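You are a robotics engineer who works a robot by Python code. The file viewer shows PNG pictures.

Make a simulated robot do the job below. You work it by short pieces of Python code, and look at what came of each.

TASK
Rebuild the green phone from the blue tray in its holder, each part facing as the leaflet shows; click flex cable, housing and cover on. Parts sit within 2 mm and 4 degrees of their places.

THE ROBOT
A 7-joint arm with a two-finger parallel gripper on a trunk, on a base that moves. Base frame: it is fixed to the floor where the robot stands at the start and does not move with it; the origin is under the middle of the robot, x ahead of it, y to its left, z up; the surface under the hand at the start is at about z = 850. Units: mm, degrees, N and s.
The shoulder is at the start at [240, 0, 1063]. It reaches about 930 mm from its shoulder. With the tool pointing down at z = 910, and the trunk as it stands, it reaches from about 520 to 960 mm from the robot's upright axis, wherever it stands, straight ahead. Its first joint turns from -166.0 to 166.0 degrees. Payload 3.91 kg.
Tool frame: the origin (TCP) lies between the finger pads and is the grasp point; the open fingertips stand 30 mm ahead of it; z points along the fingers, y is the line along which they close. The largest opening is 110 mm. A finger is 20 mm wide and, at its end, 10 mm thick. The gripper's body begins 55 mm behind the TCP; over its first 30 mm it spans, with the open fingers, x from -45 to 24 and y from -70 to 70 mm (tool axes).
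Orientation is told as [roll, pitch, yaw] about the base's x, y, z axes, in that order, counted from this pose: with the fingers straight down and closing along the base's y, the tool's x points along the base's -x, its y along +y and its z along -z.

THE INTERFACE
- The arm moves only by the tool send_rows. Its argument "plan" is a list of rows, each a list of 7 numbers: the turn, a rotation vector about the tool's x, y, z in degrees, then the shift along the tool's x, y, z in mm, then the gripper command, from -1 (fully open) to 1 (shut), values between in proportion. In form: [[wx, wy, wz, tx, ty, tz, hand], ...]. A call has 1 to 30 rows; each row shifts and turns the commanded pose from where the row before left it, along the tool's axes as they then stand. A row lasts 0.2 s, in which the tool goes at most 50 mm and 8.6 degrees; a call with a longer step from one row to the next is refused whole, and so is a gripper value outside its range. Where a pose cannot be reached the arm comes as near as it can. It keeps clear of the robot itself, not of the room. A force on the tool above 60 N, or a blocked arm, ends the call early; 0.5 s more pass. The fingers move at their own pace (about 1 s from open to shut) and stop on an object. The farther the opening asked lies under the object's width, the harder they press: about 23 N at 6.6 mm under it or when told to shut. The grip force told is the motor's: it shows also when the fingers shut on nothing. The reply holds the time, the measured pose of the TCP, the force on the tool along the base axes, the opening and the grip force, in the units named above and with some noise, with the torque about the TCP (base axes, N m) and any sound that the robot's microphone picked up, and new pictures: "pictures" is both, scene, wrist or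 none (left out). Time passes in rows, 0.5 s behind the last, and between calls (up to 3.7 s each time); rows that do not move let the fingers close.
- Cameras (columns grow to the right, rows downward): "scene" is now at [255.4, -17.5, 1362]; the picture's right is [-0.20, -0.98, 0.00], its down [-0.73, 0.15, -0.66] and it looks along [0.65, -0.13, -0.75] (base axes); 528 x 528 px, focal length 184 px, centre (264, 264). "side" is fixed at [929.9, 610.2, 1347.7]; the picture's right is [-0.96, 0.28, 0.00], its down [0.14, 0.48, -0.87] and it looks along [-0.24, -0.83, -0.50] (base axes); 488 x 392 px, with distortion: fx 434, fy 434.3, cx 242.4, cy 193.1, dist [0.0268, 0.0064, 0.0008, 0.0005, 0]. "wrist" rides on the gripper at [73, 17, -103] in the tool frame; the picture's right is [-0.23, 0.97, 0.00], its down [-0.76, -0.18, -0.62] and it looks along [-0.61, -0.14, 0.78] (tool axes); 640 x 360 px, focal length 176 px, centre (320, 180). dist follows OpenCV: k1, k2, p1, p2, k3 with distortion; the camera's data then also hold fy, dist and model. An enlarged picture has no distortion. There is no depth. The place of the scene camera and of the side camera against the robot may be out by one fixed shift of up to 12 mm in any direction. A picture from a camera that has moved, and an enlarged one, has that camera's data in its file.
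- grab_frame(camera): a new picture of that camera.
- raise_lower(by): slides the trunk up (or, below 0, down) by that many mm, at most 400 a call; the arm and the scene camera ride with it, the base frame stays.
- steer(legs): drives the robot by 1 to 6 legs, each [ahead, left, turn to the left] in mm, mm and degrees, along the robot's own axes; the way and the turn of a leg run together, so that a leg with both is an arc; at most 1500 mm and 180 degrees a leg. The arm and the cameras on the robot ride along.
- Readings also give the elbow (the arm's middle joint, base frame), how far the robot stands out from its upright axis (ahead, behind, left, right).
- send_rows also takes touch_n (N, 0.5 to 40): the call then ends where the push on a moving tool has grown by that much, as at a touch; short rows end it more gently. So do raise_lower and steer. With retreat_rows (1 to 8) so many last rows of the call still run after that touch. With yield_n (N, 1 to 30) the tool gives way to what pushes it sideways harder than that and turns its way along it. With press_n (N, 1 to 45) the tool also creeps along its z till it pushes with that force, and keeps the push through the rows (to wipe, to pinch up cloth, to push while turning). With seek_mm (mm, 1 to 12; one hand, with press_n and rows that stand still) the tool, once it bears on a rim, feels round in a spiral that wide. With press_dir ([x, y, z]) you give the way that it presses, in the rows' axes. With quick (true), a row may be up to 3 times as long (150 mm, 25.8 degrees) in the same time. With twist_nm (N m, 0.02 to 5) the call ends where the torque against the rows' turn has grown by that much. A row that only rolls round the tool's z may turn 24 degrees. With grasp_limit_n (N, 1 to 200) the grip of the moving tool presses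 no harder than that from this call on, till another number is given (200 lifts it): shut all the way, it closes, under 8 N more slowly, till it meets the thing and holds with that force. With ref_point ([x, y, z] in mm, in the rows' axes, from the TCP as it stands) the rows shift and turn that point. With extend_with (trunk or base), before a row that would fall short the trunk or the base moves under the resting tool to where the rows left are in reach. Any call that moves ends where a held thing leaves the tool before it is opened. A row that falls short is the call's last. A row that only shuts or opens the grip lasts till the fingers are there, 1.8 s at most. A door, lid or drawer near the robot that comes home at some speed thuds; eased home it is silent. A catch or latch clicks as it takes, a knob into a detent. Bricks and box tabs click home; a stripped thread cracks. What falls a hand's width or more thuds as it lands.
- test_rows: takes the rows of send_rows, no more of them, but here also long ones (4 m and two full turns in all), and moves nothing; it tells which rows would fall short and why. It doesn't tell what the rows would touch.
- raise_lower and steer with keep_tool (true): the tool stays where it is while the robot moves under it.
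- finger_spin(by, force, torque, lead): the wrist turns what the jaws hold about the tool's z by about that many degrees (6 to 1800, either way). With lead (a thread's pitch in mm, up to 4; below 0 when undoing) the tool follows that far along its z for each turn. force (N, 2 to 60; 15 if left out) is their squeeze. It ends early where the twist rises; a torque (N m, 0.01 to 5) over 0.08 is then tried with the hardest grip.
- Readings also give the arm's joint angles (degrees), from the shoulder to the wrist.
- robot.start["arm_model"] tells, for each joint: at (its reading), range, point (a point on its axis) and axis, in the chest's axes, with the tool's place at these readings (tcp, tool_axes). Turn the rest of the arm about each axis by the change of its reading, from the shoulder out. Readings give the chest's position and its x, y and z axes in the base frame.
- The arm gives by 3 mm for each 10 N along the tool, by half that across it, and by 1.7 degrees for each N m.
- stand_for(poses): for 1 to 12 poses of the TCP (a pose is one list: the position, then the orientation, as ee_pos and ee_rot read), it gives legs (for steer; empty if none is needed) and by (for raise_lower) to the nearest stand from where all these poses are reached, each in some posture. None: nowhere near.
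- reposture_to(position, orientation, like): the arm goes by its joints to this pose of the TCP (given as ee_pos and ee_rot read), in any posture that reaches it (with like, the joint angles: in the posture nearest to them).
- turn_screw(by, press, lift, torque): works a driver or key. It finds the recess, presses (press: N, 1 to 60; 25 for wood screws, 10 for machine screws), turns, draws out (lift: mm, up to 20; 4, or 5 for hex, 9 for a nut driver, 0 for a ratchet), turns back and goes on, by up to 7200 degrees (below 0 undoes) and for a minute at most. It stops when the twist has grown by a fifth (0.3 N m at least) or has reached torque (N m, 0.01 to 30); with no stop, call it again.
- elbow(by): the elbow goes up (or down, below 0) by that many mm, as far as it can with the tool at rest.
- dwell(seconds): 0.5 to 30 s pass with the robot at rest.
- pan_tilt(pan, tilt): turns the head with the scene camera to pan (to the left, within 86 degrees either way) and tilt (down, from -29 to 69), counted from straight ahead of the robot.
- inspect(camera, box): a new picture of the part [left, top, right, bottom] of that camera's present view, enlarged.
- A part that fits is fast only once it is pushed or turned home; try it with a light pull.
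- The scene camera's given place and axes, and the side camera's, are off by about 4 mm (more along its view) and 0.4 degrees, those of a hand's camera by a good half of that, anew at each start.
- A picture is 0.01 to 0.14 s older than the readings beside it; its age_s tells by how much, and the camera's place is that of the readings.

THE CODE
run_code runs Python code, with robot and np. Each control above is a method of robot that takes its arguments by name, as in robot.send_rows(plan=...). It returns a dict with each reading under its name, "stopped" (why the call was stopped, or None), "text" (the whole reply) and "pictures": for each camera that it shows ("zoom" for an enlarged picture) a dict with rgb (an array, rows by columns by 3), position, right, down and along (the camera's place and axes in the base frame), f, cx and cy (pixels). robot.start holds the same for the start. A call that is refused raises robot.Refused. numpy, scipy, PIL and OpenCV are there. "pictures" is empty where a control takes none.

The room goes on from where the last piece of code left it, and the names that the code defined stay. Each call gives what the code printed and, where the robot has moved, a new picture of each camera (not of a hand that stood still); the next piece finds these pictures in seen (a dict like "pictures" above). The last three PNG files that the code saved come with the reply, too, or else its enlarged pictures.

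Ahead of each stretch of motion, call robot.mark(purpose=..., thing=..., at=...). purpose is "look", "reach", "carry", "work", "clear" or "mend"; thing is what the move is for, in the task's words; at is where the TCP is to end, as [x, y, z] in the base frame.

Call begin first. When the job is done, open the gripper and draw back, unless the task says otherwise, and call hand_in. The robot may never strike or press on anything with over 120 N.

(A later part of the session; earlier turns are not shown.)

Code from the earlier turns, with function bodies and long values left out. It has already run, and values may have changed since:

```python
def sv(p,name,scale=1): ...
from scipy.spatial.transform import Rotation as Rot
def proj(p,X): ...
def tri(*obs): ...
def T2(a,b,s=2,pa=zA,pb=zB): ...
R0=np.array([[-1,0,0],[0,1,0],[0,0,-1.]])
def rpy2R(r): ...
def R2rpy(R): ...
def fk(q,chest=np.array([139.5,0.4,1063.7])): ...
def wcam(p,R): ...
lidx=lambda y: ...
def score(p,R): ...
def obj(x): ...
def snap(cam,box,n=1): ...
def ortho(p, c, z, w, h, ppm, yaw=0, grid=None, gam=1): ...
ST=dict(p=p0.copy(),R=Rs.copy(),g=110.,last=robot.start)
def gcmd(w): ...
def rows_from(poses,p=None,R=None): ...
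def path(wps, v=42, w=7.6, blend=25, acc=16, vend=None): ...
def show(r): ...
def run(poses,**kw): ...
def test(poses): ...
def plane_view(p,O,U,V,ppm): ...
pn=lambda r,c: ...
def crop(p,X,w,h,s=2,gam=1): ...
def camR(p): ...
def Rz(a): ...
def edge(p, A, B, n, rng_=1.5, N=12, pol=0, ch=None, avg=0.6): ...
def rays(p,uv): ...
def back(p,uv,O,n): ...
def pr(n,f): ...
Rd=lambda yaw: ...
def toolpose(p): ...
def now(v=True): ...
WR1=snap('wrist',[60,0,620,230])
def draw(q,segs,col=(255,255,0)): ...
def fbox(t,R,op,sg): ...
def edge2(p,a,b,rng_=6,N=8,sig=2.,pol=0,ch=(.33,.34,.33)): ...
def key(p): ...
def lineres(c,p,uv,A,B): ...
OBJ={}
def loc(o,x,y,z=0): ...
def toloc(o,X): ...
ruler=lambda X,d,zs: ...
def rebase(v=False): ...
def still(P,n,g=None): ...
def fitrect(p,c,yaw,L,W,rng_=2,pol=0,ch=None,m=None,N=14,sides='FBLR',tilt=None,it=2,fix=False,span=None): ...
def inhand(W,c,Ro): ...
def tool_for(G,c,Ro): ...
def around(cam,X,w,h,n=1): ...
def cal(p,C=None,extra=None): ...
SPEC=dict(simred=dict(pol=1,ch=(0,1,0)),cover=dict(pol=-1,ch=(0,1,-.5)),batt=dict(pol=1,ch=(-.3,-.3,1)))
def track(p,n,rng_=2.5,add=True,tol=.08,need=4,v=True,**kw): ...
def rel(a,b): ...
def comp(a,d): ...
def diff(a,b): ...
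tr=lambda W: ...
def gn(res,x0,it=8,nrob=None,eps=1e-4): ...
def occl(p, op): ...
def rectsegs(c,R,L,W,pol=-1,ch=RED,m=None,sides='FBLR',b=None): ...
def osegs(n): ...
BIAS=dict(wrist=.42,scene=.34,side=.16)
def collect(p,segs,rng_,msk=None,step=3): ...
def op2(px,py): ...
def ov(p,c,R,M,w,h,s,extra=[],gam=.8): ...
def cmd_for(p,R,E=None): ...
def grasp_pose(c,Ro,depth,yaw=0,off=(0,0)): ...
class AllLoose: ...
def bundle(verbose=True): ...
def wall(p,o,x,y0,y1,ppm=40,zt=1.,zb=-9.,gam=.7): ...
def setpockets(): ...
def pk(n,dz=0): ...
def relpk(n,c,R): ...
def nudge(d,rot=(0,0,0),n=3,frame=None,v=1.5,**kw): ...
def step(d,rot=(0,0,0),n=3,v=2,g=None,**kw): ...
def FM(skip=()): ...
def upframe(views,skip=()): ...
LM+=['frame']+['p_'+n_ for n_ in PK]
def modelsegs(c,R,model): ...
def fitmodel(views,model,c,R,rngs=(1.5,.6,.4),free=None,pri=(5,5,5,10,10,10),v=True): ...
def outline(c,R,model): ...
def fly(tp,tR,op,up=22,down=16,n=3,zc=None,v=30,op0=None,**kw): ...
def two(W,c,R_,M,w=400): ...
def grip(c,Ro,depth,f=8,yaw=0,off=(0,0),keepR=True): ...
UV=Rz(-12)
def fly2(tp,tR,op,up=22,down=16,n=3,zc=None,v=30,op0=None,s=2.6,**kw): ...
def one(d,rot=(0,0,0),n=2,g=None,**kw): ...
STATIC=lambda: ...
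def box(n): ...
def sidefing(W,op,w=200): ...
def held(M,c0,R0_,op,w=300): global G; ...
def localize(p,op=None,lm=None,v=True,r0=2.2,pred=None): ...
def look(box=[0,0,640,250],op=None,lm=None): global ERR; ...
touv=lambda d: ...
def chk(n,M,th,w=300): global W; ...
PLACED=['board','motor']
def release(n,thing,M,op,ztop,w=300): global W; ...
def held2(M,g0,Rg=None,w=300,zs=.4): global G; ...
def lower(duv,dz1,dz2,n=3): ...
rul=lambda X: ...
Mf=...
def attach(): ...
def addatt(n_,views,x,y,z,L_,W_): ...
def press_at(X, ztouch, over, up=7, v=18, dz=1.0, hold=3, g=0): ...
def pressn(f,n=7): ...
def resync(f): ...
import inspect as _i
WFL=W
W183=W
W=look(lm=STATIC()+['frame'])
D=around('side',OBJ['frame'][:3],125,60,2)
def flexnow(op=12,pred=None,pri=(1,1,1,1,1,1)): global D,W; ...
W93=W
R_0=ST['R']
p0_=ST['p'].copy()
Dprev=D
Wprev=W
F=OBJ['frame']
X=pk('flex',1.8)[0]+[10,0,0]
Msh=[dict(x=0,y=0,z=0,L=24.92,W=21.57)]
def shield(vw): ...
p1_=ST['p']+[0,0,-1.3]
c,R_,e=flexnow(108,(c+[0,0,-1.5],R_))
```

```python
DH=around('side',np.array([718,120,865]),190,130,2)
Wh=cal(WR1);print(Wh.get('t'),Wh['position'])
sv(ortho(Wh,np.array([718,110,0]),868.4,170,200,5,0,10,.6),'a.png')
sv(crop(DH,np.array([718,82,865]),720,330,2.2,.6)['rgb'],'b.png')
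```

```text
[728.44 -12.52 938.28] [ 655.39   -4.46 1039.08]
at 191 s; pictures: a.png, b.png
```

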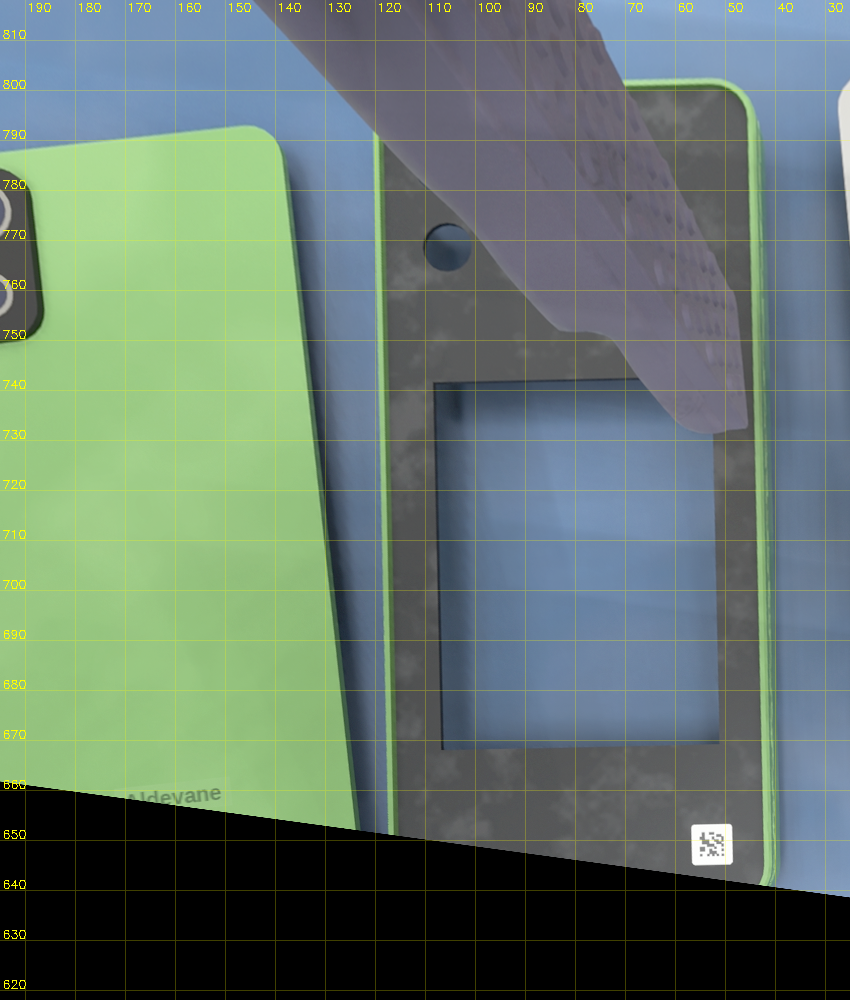

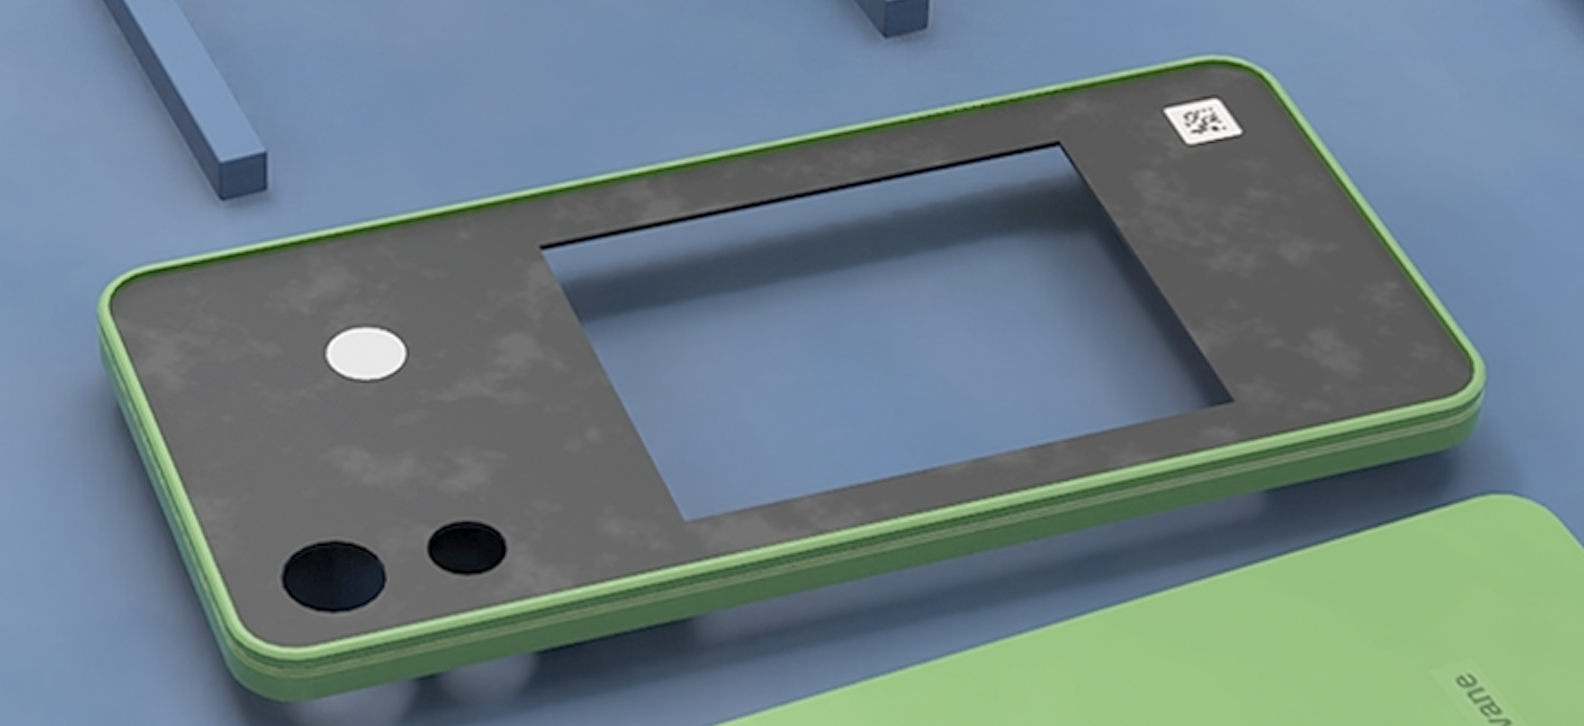

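```python
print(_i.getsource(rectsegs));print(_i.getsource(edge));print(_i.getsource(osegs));print(SPEC['cover'],SPEC['hlabel'],BIAS)
ch_=np.array([717.5,80.3,867.4]);Rh=Rz(1.25)
o_=np.r_[ch_,1.25]
print(toloc(o_,OBJ['hlabel'][:3]))
vws=[(Wh,occl(Wh,90)),(W183,occl(W183,12)),(WFL,occl(WFL,12)),(DH,None)]
sv(np.hstack([ortho(p_,ch_,867.4,90,180,5.2,1.25,10,.6) for p_,_ in vws[1:]]),'a.png')
```

```text
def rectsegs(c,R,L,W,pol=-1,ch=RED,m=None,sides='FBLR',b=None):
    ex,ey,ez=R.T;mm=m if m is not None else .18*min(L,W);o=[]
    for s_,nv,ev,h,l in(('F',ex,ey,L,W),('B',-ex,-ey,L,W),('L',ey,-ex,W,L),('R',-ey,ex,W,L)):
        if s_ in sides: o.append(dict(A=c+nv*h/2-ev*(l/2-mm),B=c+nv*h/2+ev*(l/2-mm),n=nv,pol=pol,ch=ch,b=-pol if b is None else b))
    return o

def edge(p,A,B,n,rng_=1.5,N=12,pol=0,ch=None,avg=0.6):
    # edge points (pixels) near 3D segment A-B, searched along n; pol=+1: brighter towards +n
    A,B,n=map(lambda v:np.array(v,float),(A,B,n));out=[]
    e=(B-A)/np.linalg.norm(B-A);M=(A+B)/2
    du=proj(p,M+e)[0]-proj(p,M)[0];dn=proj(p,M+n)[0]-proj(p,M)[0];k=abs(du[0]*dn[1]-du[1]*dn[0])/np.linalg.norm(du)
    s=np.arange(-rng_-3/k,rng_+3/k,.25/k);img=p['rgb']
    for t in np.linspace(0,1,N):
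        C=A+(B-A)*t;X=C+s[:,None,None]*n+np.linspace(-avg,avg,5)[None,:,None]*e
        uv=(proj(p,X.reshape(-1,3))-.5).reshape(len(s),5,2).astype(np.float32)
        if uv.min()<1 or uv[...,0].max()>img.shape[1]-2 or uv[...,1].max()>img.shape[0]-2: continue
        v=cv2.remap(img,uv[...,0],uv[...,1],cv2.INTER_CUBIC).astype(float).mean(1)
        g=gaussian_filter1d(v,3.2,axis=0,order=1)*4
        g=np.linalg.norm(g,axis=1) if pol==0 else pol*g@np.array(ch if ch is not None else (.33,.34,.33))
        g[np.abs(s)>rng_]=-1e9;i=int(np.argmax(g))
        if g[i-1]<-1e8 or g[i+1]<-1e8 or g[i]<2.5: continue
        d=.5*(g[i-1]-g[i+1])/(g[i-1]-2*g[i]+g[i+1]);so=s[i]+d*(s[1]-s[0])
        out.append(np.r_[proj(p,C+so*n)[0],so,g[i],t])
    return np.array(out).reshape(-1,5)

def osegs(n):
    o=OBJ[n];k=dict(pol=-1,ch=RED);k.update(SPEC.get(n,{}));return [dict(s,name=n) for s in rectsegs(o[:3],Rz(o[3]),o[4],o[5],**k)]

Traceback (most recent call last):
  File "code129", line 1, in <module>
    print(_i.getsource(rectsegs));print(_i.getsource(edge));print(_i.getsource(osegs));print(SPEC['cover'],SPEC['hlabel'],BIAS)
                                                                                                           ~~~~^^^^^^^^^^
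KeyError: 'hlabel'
at 191 s; pictures: none, as the robot has not moved
```

```python
ch_=np.array([717.5,80.3,867.4]);Rh=Rz(1.25)
o_=np.r_[ch_,1.25]
print(toloc(o_,OBJ['hlabel'][:3]),BIAS)
vws=[(Wh,occl(Wh,90)),(W183,occl(W183,12)),(WFL,occl(WFL,12)),(DH,None)]
sv(np.hstack([ortho(p_,ch_,867.4,90,180,5.2,1.25,10,.6) for p_,_ in vws[1:]]),'a.png')
```

```text
[-69.04 -25.87   0.02] {'wrist': np.float64(0.39426898051348264), 'scene': np.float64(0.32144845414221285), 'side': np.float64(0.14841271697191646)}
at 191 s; pictures: a.png
```

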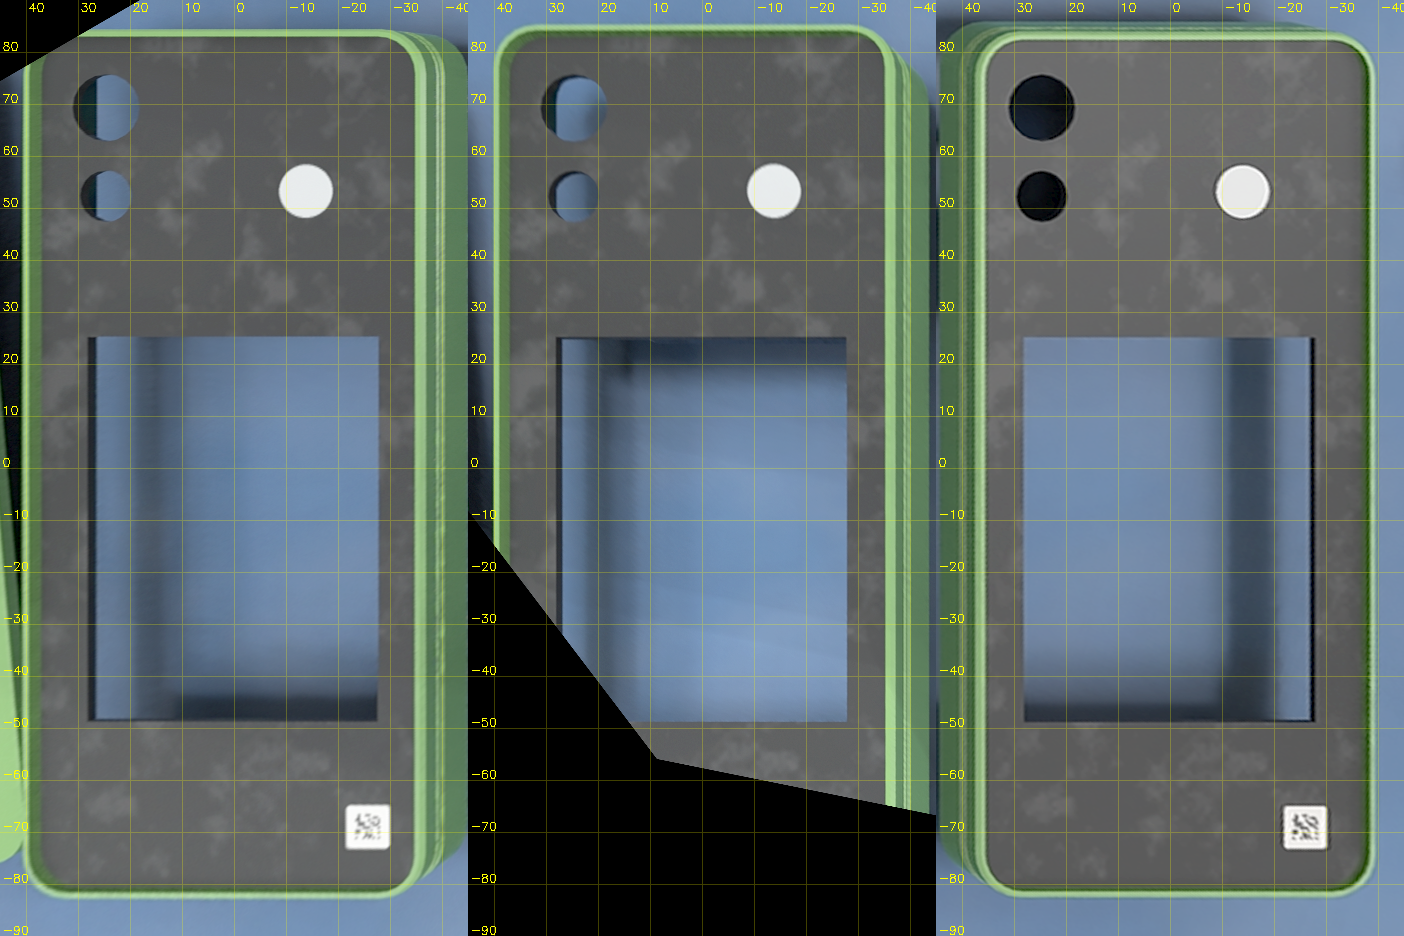

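```python
ch_=ch_+Rh@[1.15,.25,0];o_=np.r_[ch_,1.25]
GRN=(-.3,1,-.7)
def meas(o,views,axis,val,z,lo,hi,pol,ch,rng_=1.):
    out=[]
    for p_,m_ in views:
        P=lambda t: loc(o,*( (val,t) if axis==0 else (t,val)),z)
        n=Rz(o[3])[:,axis]
        E=edge(p_,P(lo),P(hi),n,rng_,24,pol,ch)
        if len(E) and m_ is not None: E=E[m_[E[:,1].astype(int),E[:,0].astype(int)]==0]
        out.append('%.2f(%d,%.2f)'%(val+np.median(E[:,2]),len(E),np.std(E[:,2])) if len(E)>2 else '-')
    return out
print('views WR1 W183 WFL side')
print('win R',meas(o_,vws[:3],1,-28,0,-45,20,1,(0,0,1)));print('win L',meas(o_,vws[3:],1,28,0,-45,20,-1,(0,0,1)))
print('win F',meas(o_,vws,0,24,0,-20,20,-1,(0,0,1)));print('win B',meas(o_,vws,0,-50,0,-20,20,1,(0,0,1)))
print('rim in L base',meas(o_,vws[:3],1,36.8,0,-60,60,1,GRN));print('rim in R base',meas(o_,vws[3:],1,-36.8,0,-60,60,-1,GRN))
print('rim in F base',meas(o_,[vws[0],vws[2]],0,81.6,0,-25,25,1,GRN));print('rim in B base',meas(o_,[vws[1],vws[3]],0,-81.6,0,-25,25,-1,GRN))
for z_ in (1.,1.2,1.4):
    print(z_,'rim in R top',meas(o_,vws[:3],1,-36.8,z_,-60,60,-1,GRN),'L top',meas(o_,vws[3:],1,36.8,z_,-60,60,1,GRN))
    print(z_,'rim out L top',meas(o_,vws[:3],1,38,z_,-20,60,-1,GRN),'R top',meas(o_,vws[3:],1,-38,z_,-60,60,1,GRN))
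for z_ in (-6.2,-5.8):
    print(z_,'skirt R bottom',meas(o_,vws[:3],1,-38,z_,-40,40,1,GRN,1.5),'L',meas(o_,vws[3:],1,38,z_,-40,40,-1,GRN,1.5))
```

```text
views WR1 W183 WFL side
win R ['-28.09(20,0.01)', '-28.05(23,0.04)', '-28.14(23,0.02)']
win L ['27.90(24,0.12)']
win F ['23.54(19,0.01)', '24.12(21,0.02)', '23.54(3,0.05)', '23.97(19,0.10)']
win B ['-50.04(21,0.01)', '-49.23(5,0.04)', '-49.96(19,0.01)', '-50.10(4,0.73)']
rim in L base ['-', '36.82(24,0.05)', '36.74(15,0.02)']
rim in R base ['-37.27(20,0.04)']
rim in F base ['-', '81.78(3,0.01)']
rim in B base ['-', '-82.23(24,0.03)']
1.0 rim in R top ['-36.75(18,0.02)', '-36.24(24,0.04)', '-36.48(24,0.03)'] L top ['36.30(24,0.02)']
1.0 rim out L top ['38.20(24,0.01)', '38.73(24,0.09)', '38.35(22,0.02)'] R top ['-38.62(24,0.01)']
1.2 rim in R top ['-36.81(18,0.02)', '-36.50(24,0.04)', '-36.68(24,0.03)'] L top ['36.51(24,0.02)']
1.2 rim out L top ['38.06(24,0.01)', '38.39(24,0.09)', '38.07(22,0.02)'] R top ['-38.38(24,0.01)']
1.4 rim in R top ['-36.87(18,0.02)', '-36.75(24,0.04)', '-36.88(24,0.03)'] L top ['36.72(24,0.02)']
1.4 rim out L top ['37.92(24,0.01)', '38.03(24,0.09)', '37.78(22,0.02)'] R top ['-38.14(24,0.01)']
-6.2 skirt R bottom ['-37.35(11,0.40)', '-37.77(24,0.03)', '-37.98(24,0.02)'] L ['37.68(24,0.03)']
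-5.8 skirt R bottom ['-37.46(7,0.41)', '-38.25(24,0.03)', '-38.36(24,0.02)'] L ['38.09(24,0.03)']
at 191 s; pictures: none, as the robot has not moved
```

```python
ch_=ch_+Rh@[-.02,-.1,0];o_=np.r_[ch_,1.25]
Mh=[dict(x=-70.17,y=-26.02,z=0.02,L=8.06,W=8.07),dict(x=52.1,y=-13.9,z=0.02,L=10.3,circ=1)]
_,_,Mh=fitmodel(vws,Mh,ch_,Rh,free=[(0,'x'),(0,'y'),(1,'x'),(1,'y'),(1,'L'),(1,'z'),(0,'z')],pri=(.001,)*6,rngs=(.8,.5))
OBJ['housing']=np.r_[ch_,1.25,166.2,76.1]
so=OBJ['simred'];print(so)
sv(np.hstack([ortho(p_,loc(so,-3,-5),855.7,50,56,15,so[3],5,.7) for p_ in (W93,W183)]),'a.png')
sv(np.hstack([ortho(p_,loc(so,-3,-5),861.2,50,56,15,so[3],5,.7) for p_ in (W93,W183)]),'b.png')
print(W93['position'],W183['position'])
```

```text
part [718.63  80.47 867.4 ] rpy [-0.    0.    1.25] sd [0. 0. 0. 0. 0. 0.] inl 360/360 med 0.15
      {'x': -70.17, 'y': -26.04, 'z': 0.06, 'L': 8.06, 'W': 8.07}
      {'x': 52.08, 'y': -14.05, 'z': 0.04, 'L': 9.96}
[ 747.77 -206.8   855.73   22.99    6.11    8.95]
[ 705.15 -207.12 1009.71] [ 785.66 -149.64 1023.5 ]
at 191 s; pictures: a.png, b.png
```

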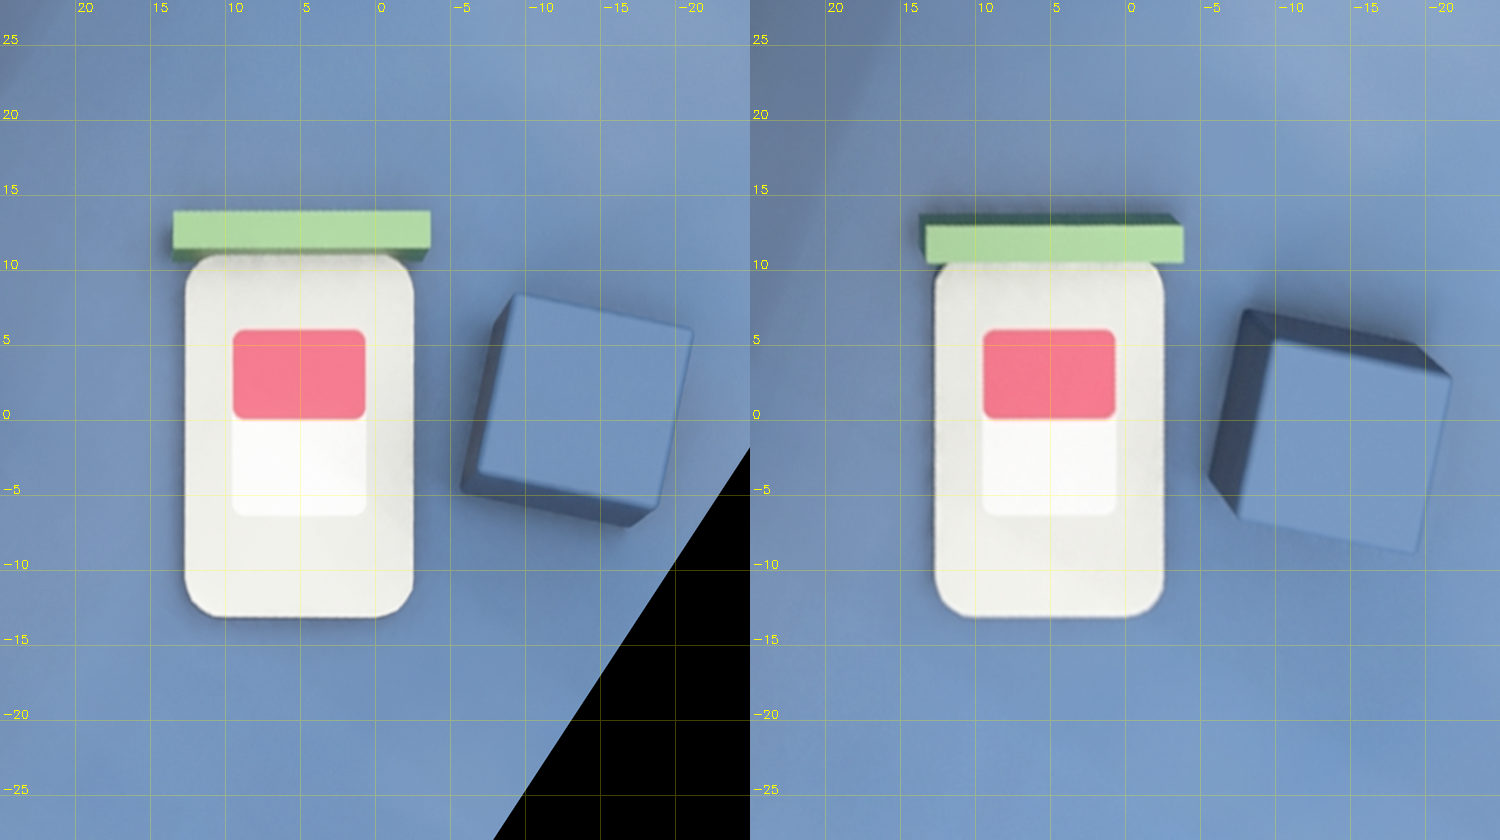

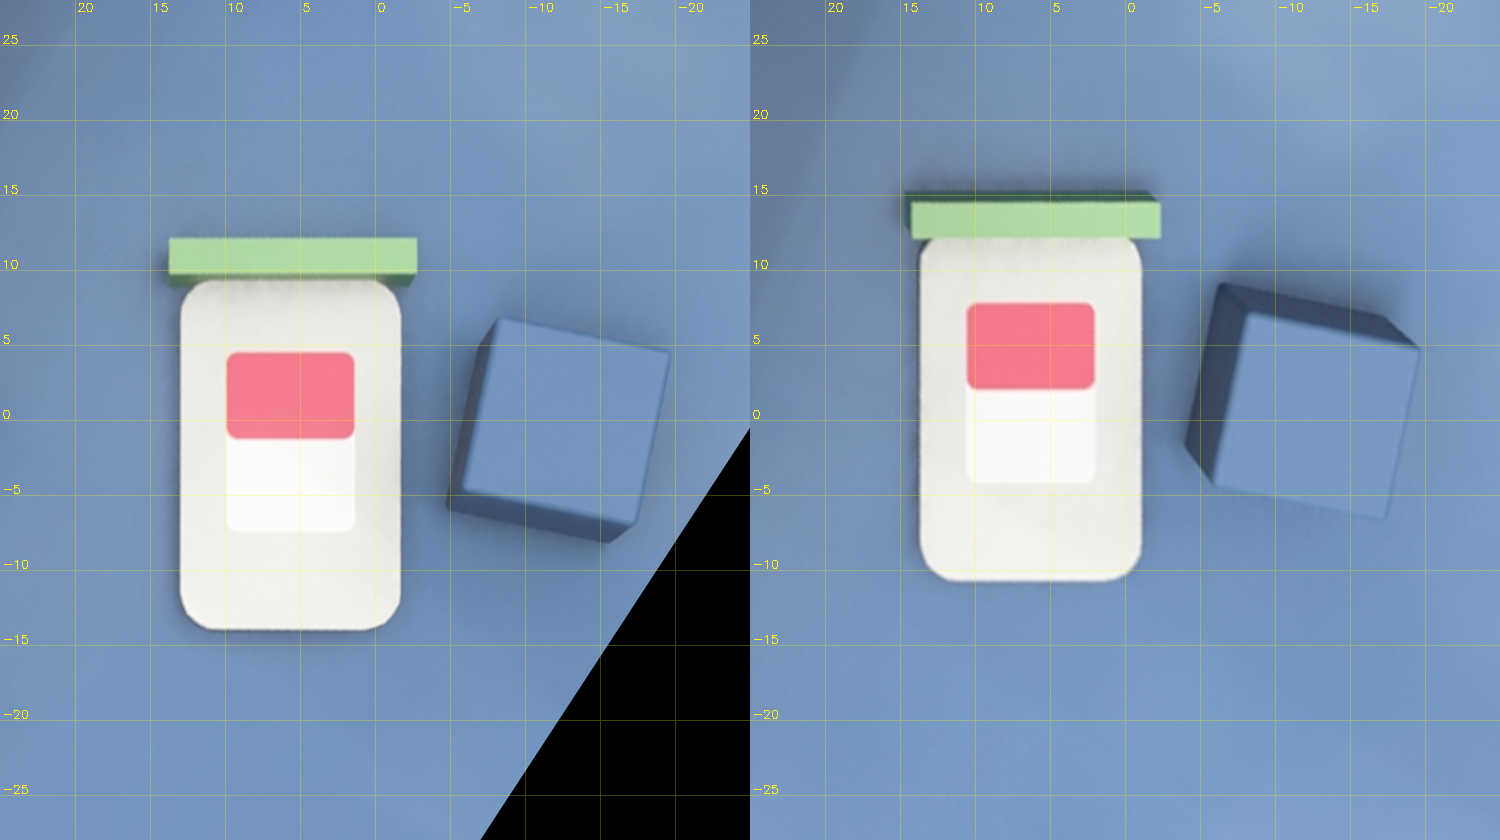

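```python
gp,gR=grasp_pose(ch_,Rh,3.3,180)
robot.mark(purpose='reach',thing='housing',at=gp.tolist())
E=np.array([.4,1.0,-.9,.1,-.15,-.25])
tp,tR=cmd_for(gp,gR,E)
p=ST['p'];a=p+[0,0,16];b=np.r_[tp[:2],p[2]+14]
P_=still(path([(a,None,None),(b,tR,88),(tp,None,88)],v=38,w=8,acc=10,blend=16),3)
test(P_);run(P_)
ERR=E.copy();W=look(lm=STATIC())
print(inhand(W,ch_,Rh)[0],Rot.from_matrix(R0@inhand(W,ch_,Rh)[1]).as_euler('xyz',degrees=True))
Mo=Mh+[dict(x=0,y=0,z=1.35,L=166.2,W=76.1),dict(x=0,y=0,z=0,L=163.7,W=73.7)]
sv(draw(crop(W,ch_+[25,0,0],1600,1400,.8,.7),outline(ch_,Rh,Mo),(255,0,0)),'a.png')
```

```text
20 rows: every row is in reach
t 195.0 pos [719.6, 80.1, 893.8] rot [-0.2, 0.1, -178.9] F [-0.4, 0.1, -0.4] M [0.0, 0.0, -0.01] open 88.4 gf 0.1 q [-62.6, 104.4, 95.5, 106.5, 77.7, 80.8, -43.5]  
    mean force: [0.12, -0.36, 0.11]
    joints allow a turn about the tool's z of: [210.0, -130.0]
   cmd [718.23  79.47 895.  ] [   0.1    -0.15 -178.5 ] err [ 1.37  0.63 -1.2 ] [ 0.3  -0.25 -0.4 ]
   true [719.52  79.79 893.98] [  -0.13    0.   -178.74] sd [0.06 0.05 0.03] minus cmd [ 1.29  0.32 -1.02  0.23 -0.15 -0.24] inl 76/76 med 0.15 2 marks
[-0.88 -0.64 26.58] [ -0.13   0.   179.99]
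at 195 s; pictures: scene, wrist, side, a.png
```

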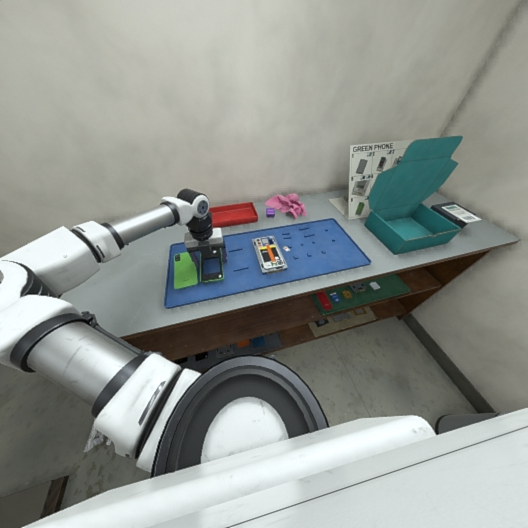

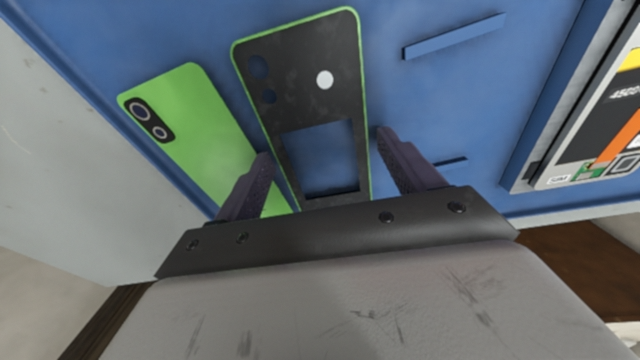

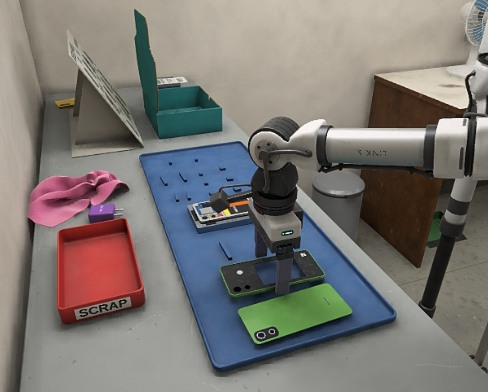

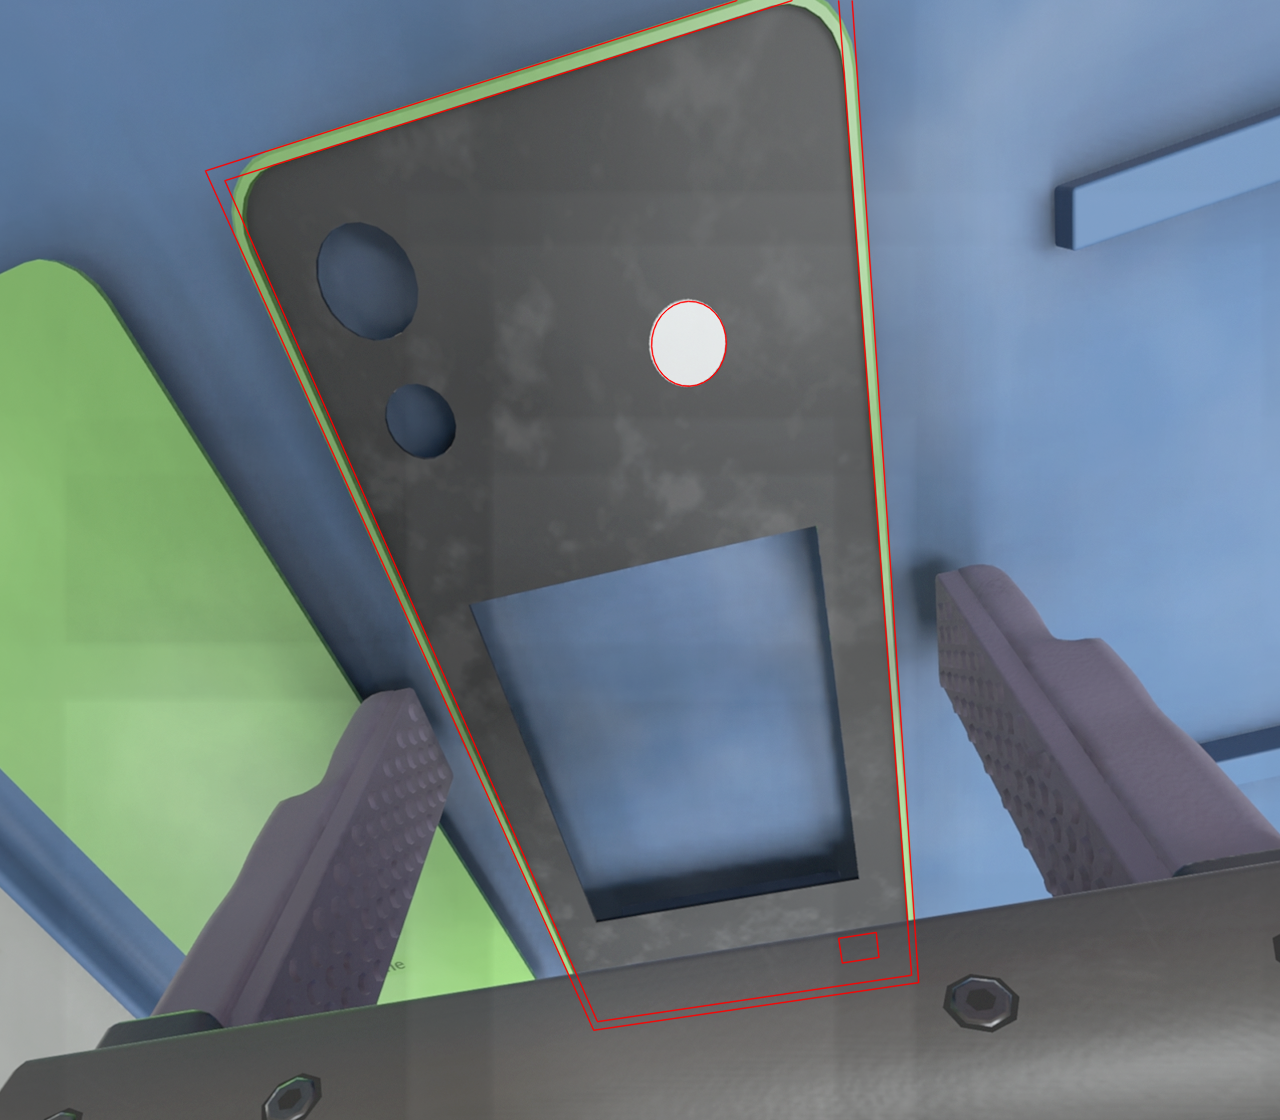

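```python
WH=W
Mhw=[dict(Mh[1]),dict(x=0,y=0,z=0,L=163.7,W=73.7,pol=1,ch=GRN,b=0,m=14)]
c,R_,Mhw=fitmodel([(W,occl(W,88))],Mhw,ch_,Rh,free=[(1,'L'),(1,'W')],pri=(.5,.5,.02,.02,.02,.2),rngs=(.8,.5))
r=run(still([],1,0),grasp_limit_n=20)
assert 72<r['opening']<77
LM.remove('hlabel');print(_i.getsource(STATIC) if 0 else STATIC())
W=look(lm=['holder','cover'])
c,R_,_=fitmodel([(W,occl(W,76))],Mhw,c,R_,pri=(1,1,.5,.5,.5,.5),rngs=(1.2,.6,.4));G=inhand(W,c,R_);print(G[0],Rot.from_matrix(R0@G[1]).as_euler('xyz',degrees=True))
F=OBJ['frame'];tg,tgR=tool_for(G,loc(F,0,0,9.3),Rz(F[3]))
E=np.array([.5,1.0,-.8,.11,-.15,-.26]);tp,tR=cmd_for(tg,tgR,E)
robot.mark(purpose='carry',thing='housing',at=(tg-[0,0,7.7]).tolist())
p=ST['p'];zc=tp[2]+12
P_=still(path([(np.r_[p[:2],zc],None,0),(np.r_[tp[:2],zc],tR,0),(tp,None,0)],v=38,acc=9,blend=14),3)
run(P_);ERR=E.copy()
W=look(lm=['holder','cover','simred'])
c,R_,_=fitmodel([(W,occl(W,76))],Mhw,W['t']+W['R']@G[0],W['R']@G[1],pri=(1,1,.5,.5,.5,.5),rngs=(.8,.4));G=inhand(W,c,R_);print(G[0])
print(toloc(F,c),Rot.from_matrix(Rz(F[3]).T@R_).as_euler('xyz',degrees=True),(F[:3]-c)@UV)
D=around('side',OBJ['frame'][:3],125,70,2);sv(crop(D,F[:3],640,300,2.5,.7)['rgb'],'b.png')
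```

```text
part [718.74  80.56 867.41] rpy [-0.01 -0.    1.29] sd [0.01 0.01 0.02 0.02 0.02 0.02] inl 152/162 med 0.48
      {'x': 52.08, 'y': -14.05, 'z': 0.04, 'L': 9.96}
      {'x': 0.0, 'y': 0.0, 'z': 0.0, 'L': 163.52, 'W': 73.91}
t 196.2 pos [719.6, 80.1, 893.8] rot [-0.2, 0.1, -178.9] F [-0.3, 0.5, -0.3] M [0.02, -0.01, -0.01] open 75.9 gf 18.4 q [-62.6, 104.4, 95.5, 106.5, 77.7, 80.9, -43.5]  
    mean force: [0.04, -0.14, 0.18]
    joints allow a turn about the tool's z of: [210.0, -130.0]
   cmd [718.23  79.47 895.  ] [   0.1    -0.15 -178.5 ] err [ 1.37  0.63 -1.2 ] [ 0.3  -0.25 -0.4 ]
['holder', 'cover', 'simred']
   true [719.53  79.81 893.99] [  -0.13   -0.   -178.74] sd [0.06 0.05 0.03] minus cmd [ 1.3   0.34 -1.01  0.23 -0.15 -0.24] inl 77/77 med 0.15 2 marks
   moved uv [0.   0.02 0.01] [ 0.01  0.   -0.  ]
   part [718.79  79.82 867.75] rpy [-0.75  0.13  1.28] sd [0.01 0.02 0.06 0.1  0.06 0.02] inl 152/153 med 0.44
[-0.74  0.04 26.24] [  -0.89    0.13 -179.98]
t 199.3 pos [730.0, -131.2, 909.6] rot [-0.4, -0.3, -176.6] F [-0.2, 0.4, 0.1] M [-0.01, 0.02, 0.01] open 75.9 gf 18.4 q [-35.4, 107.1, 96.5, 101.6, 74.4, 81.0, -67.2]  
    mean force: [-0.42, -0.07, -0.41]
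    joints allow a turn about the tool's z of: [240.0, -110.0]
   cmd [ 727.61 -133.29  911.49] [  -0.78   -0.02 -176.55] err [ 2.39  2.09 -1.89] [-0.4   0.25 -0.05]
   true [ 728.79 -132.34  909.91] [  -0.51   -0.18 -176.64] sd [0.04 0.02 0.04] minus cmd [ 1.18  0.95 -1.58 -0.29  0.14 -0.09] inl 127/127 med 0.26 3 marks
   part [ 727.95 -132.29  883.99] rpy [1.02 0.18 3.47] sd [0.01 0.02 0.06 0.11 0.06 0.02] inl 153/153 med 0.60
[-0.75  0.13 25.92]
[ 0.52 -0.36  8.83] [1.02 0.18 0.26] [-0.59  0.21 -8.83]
at 199 s; pictures: scene, wrist, side, b.png
```

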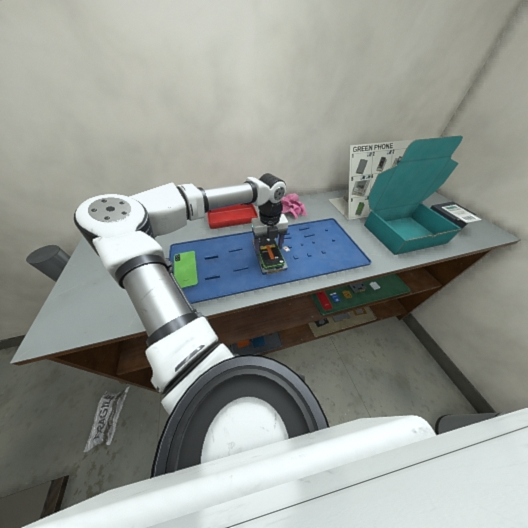

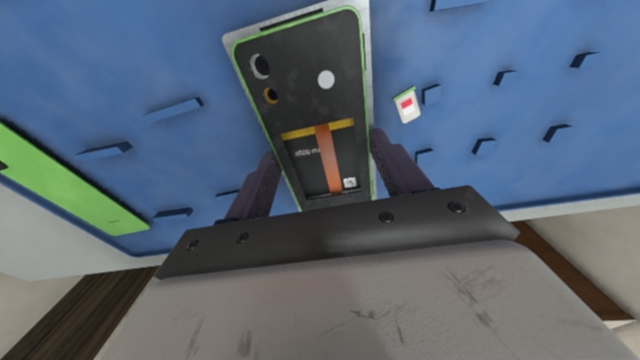

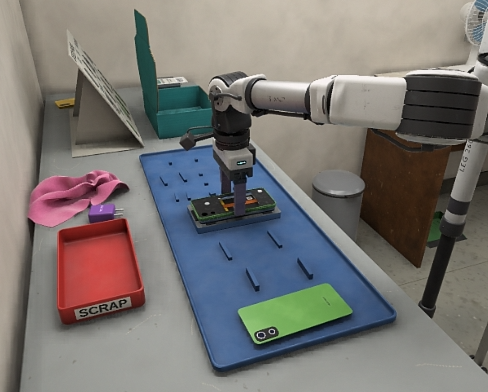

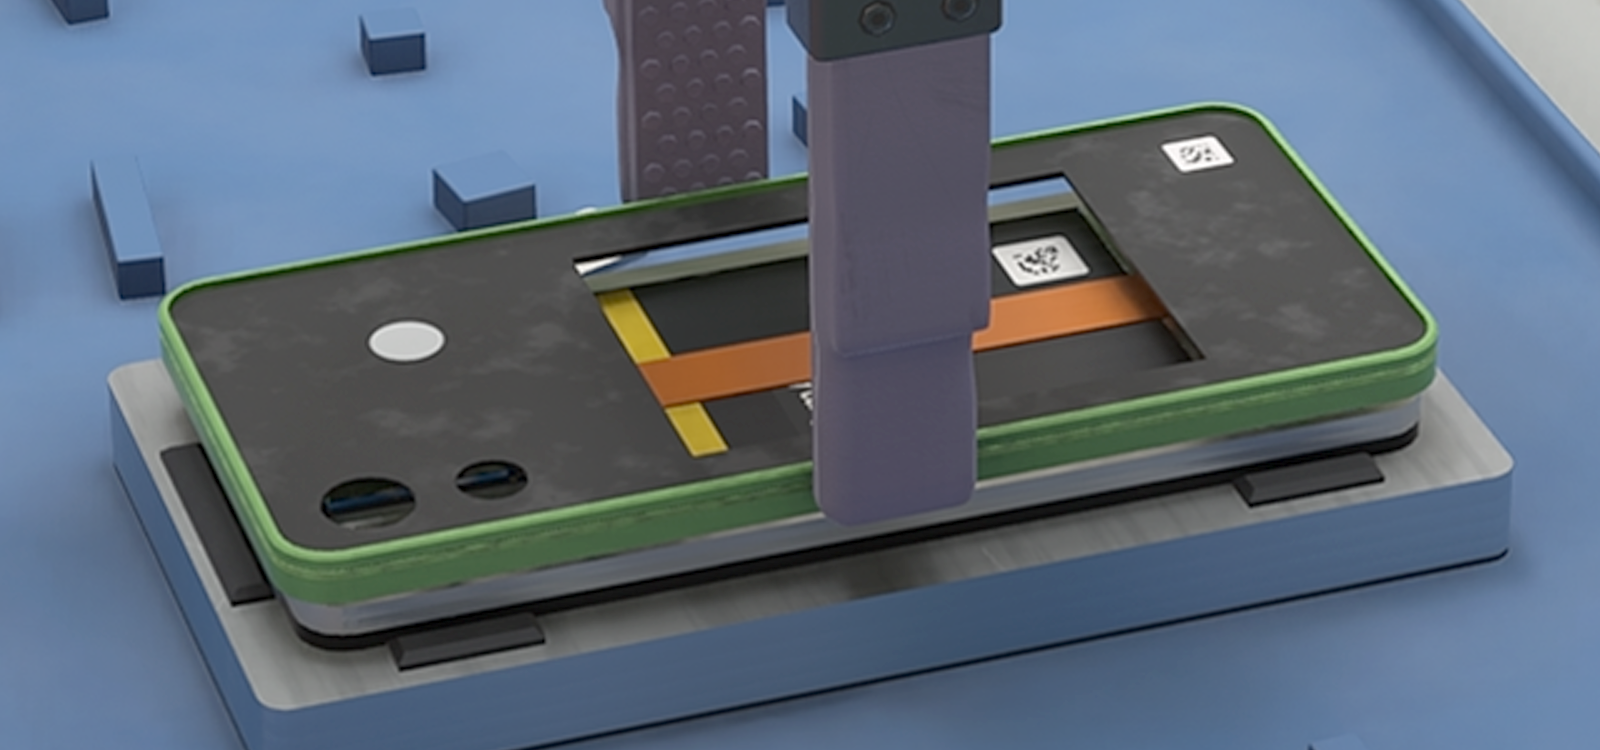

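```python
def fit2(vm,c,R,rngs=(1.,.6,.4),pri=(1,1,1,2,2,1),v=True):
    # vm: (picture, mask, model) per view
    c0,R0_=np.array(c,float),R;x=np.zeros(6)
    def build(x):
        c=c0+x[:3];R=Rot.from_rotvec(x[3:6],degrees=True).as_matrix()@R0_;return c,R,[modelsegs(c,R,m) for _,_,m in vm]
    for rg in rngs:
        SG=build(x)[2];ob=[]
        for j,((p,msk,_),segs) in enumerate(zip(vm,SG)):
            for i,s in enumerate(segs): s['i']=i
            ob+=[(p,j,s['i'],uv) for s,uv in collect(p,segs,rg,msk,step=1.5)]
        def res(x):
            sg=build(x)[2];return np.r_[np.concatenate([(lineres(p,p,uv,sg[j][i]['A'],sg[j][i]['B'])-BIAS[p['cam']]*sg[j][i]['b'])/.5 for p,j,i,uv in ob]),x/pri]
        x,sd_=gn(res,x,6,len(res(x))-6)
    rr=res(x)[:-6];c,R,_=build(x)
    if v: print('   part',c,'rpy',Rot.from_matrix(R).as_euler('xyz',degrees=True),'sd',sd_,'inl %d/%d'%((abs(rr)<1.5).sum(),len(rr)),'med %.2f'%np.median(abs(rr)))
    return c,R
Mhs=Mh+[dict(x=0,y=0,z=0,L=164.4,W=74.35,pol=1,ch=GRN,b=0,m=14,sides='BR'),dict(x=0,y=0,z=1.4,L=163.7,W=73.65,pol=1,ch=GRN,b=0,m=14,sides='L')]
print('ref');fit2([(WH,occl(WH,88),Mhw),(DH,None,Mhs)],ch_,Rh)
def sideocc(D,op): return occl(dict(D,t=W['t'],R=W['R']),op)
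def hnow(c,R_,op=76):
    c,R_=fit2([(W,occl(W,op),Mhw),(D,sideocc(D,op),Mhs)],c,R_);F=OBJ['frame']
    print('   on frame',toloc(F,c),Rot.from_matrix(Rz(F[3]).T@R_).as_euler('xyz',degrees=True),'to go uv',(F[:3]-c)@UV);return c,R_
c,R_=hnow(c,R_);G=inhand(W,c,R_);print(G[0],Rot.from_matrix(R0@G[1]).as_euler('xyz',degrees=True))
sv(draw(crop(D,F[:3],640,300,2.5,.7),outline(c,R_,Mo),(255,0,0)),'b.png')
sv(draw(crop(W,c+[25,0,0],1600,1400,.8,.7),outline(c,R_,Mo),(255,0,0)),'a.png')
```

```text
ref
   part [718.73  80.59 867.49] rpy [-0.08  0.01  1.27] sd [0.01 0.01 0.02 0.04 0.02 0.01] inl 340/348 med 0.38
   part [ 727.94 -132.26  883.5 ] rpy [0.39 0.12 3.44] sd [0.01 0.02 0.04 0.12 0.02 0.02] inl 259/273 med 0.41
   on frame [ 0.51 -0.32  8.34] [0.39 0.12 0.23] to go uv [-0.58  0.18 -8.34]
[-0.76  0.1  26.41] [  -0.12   -0.06 -179.92]
at 199 s; pictures: b.png, a.png
```

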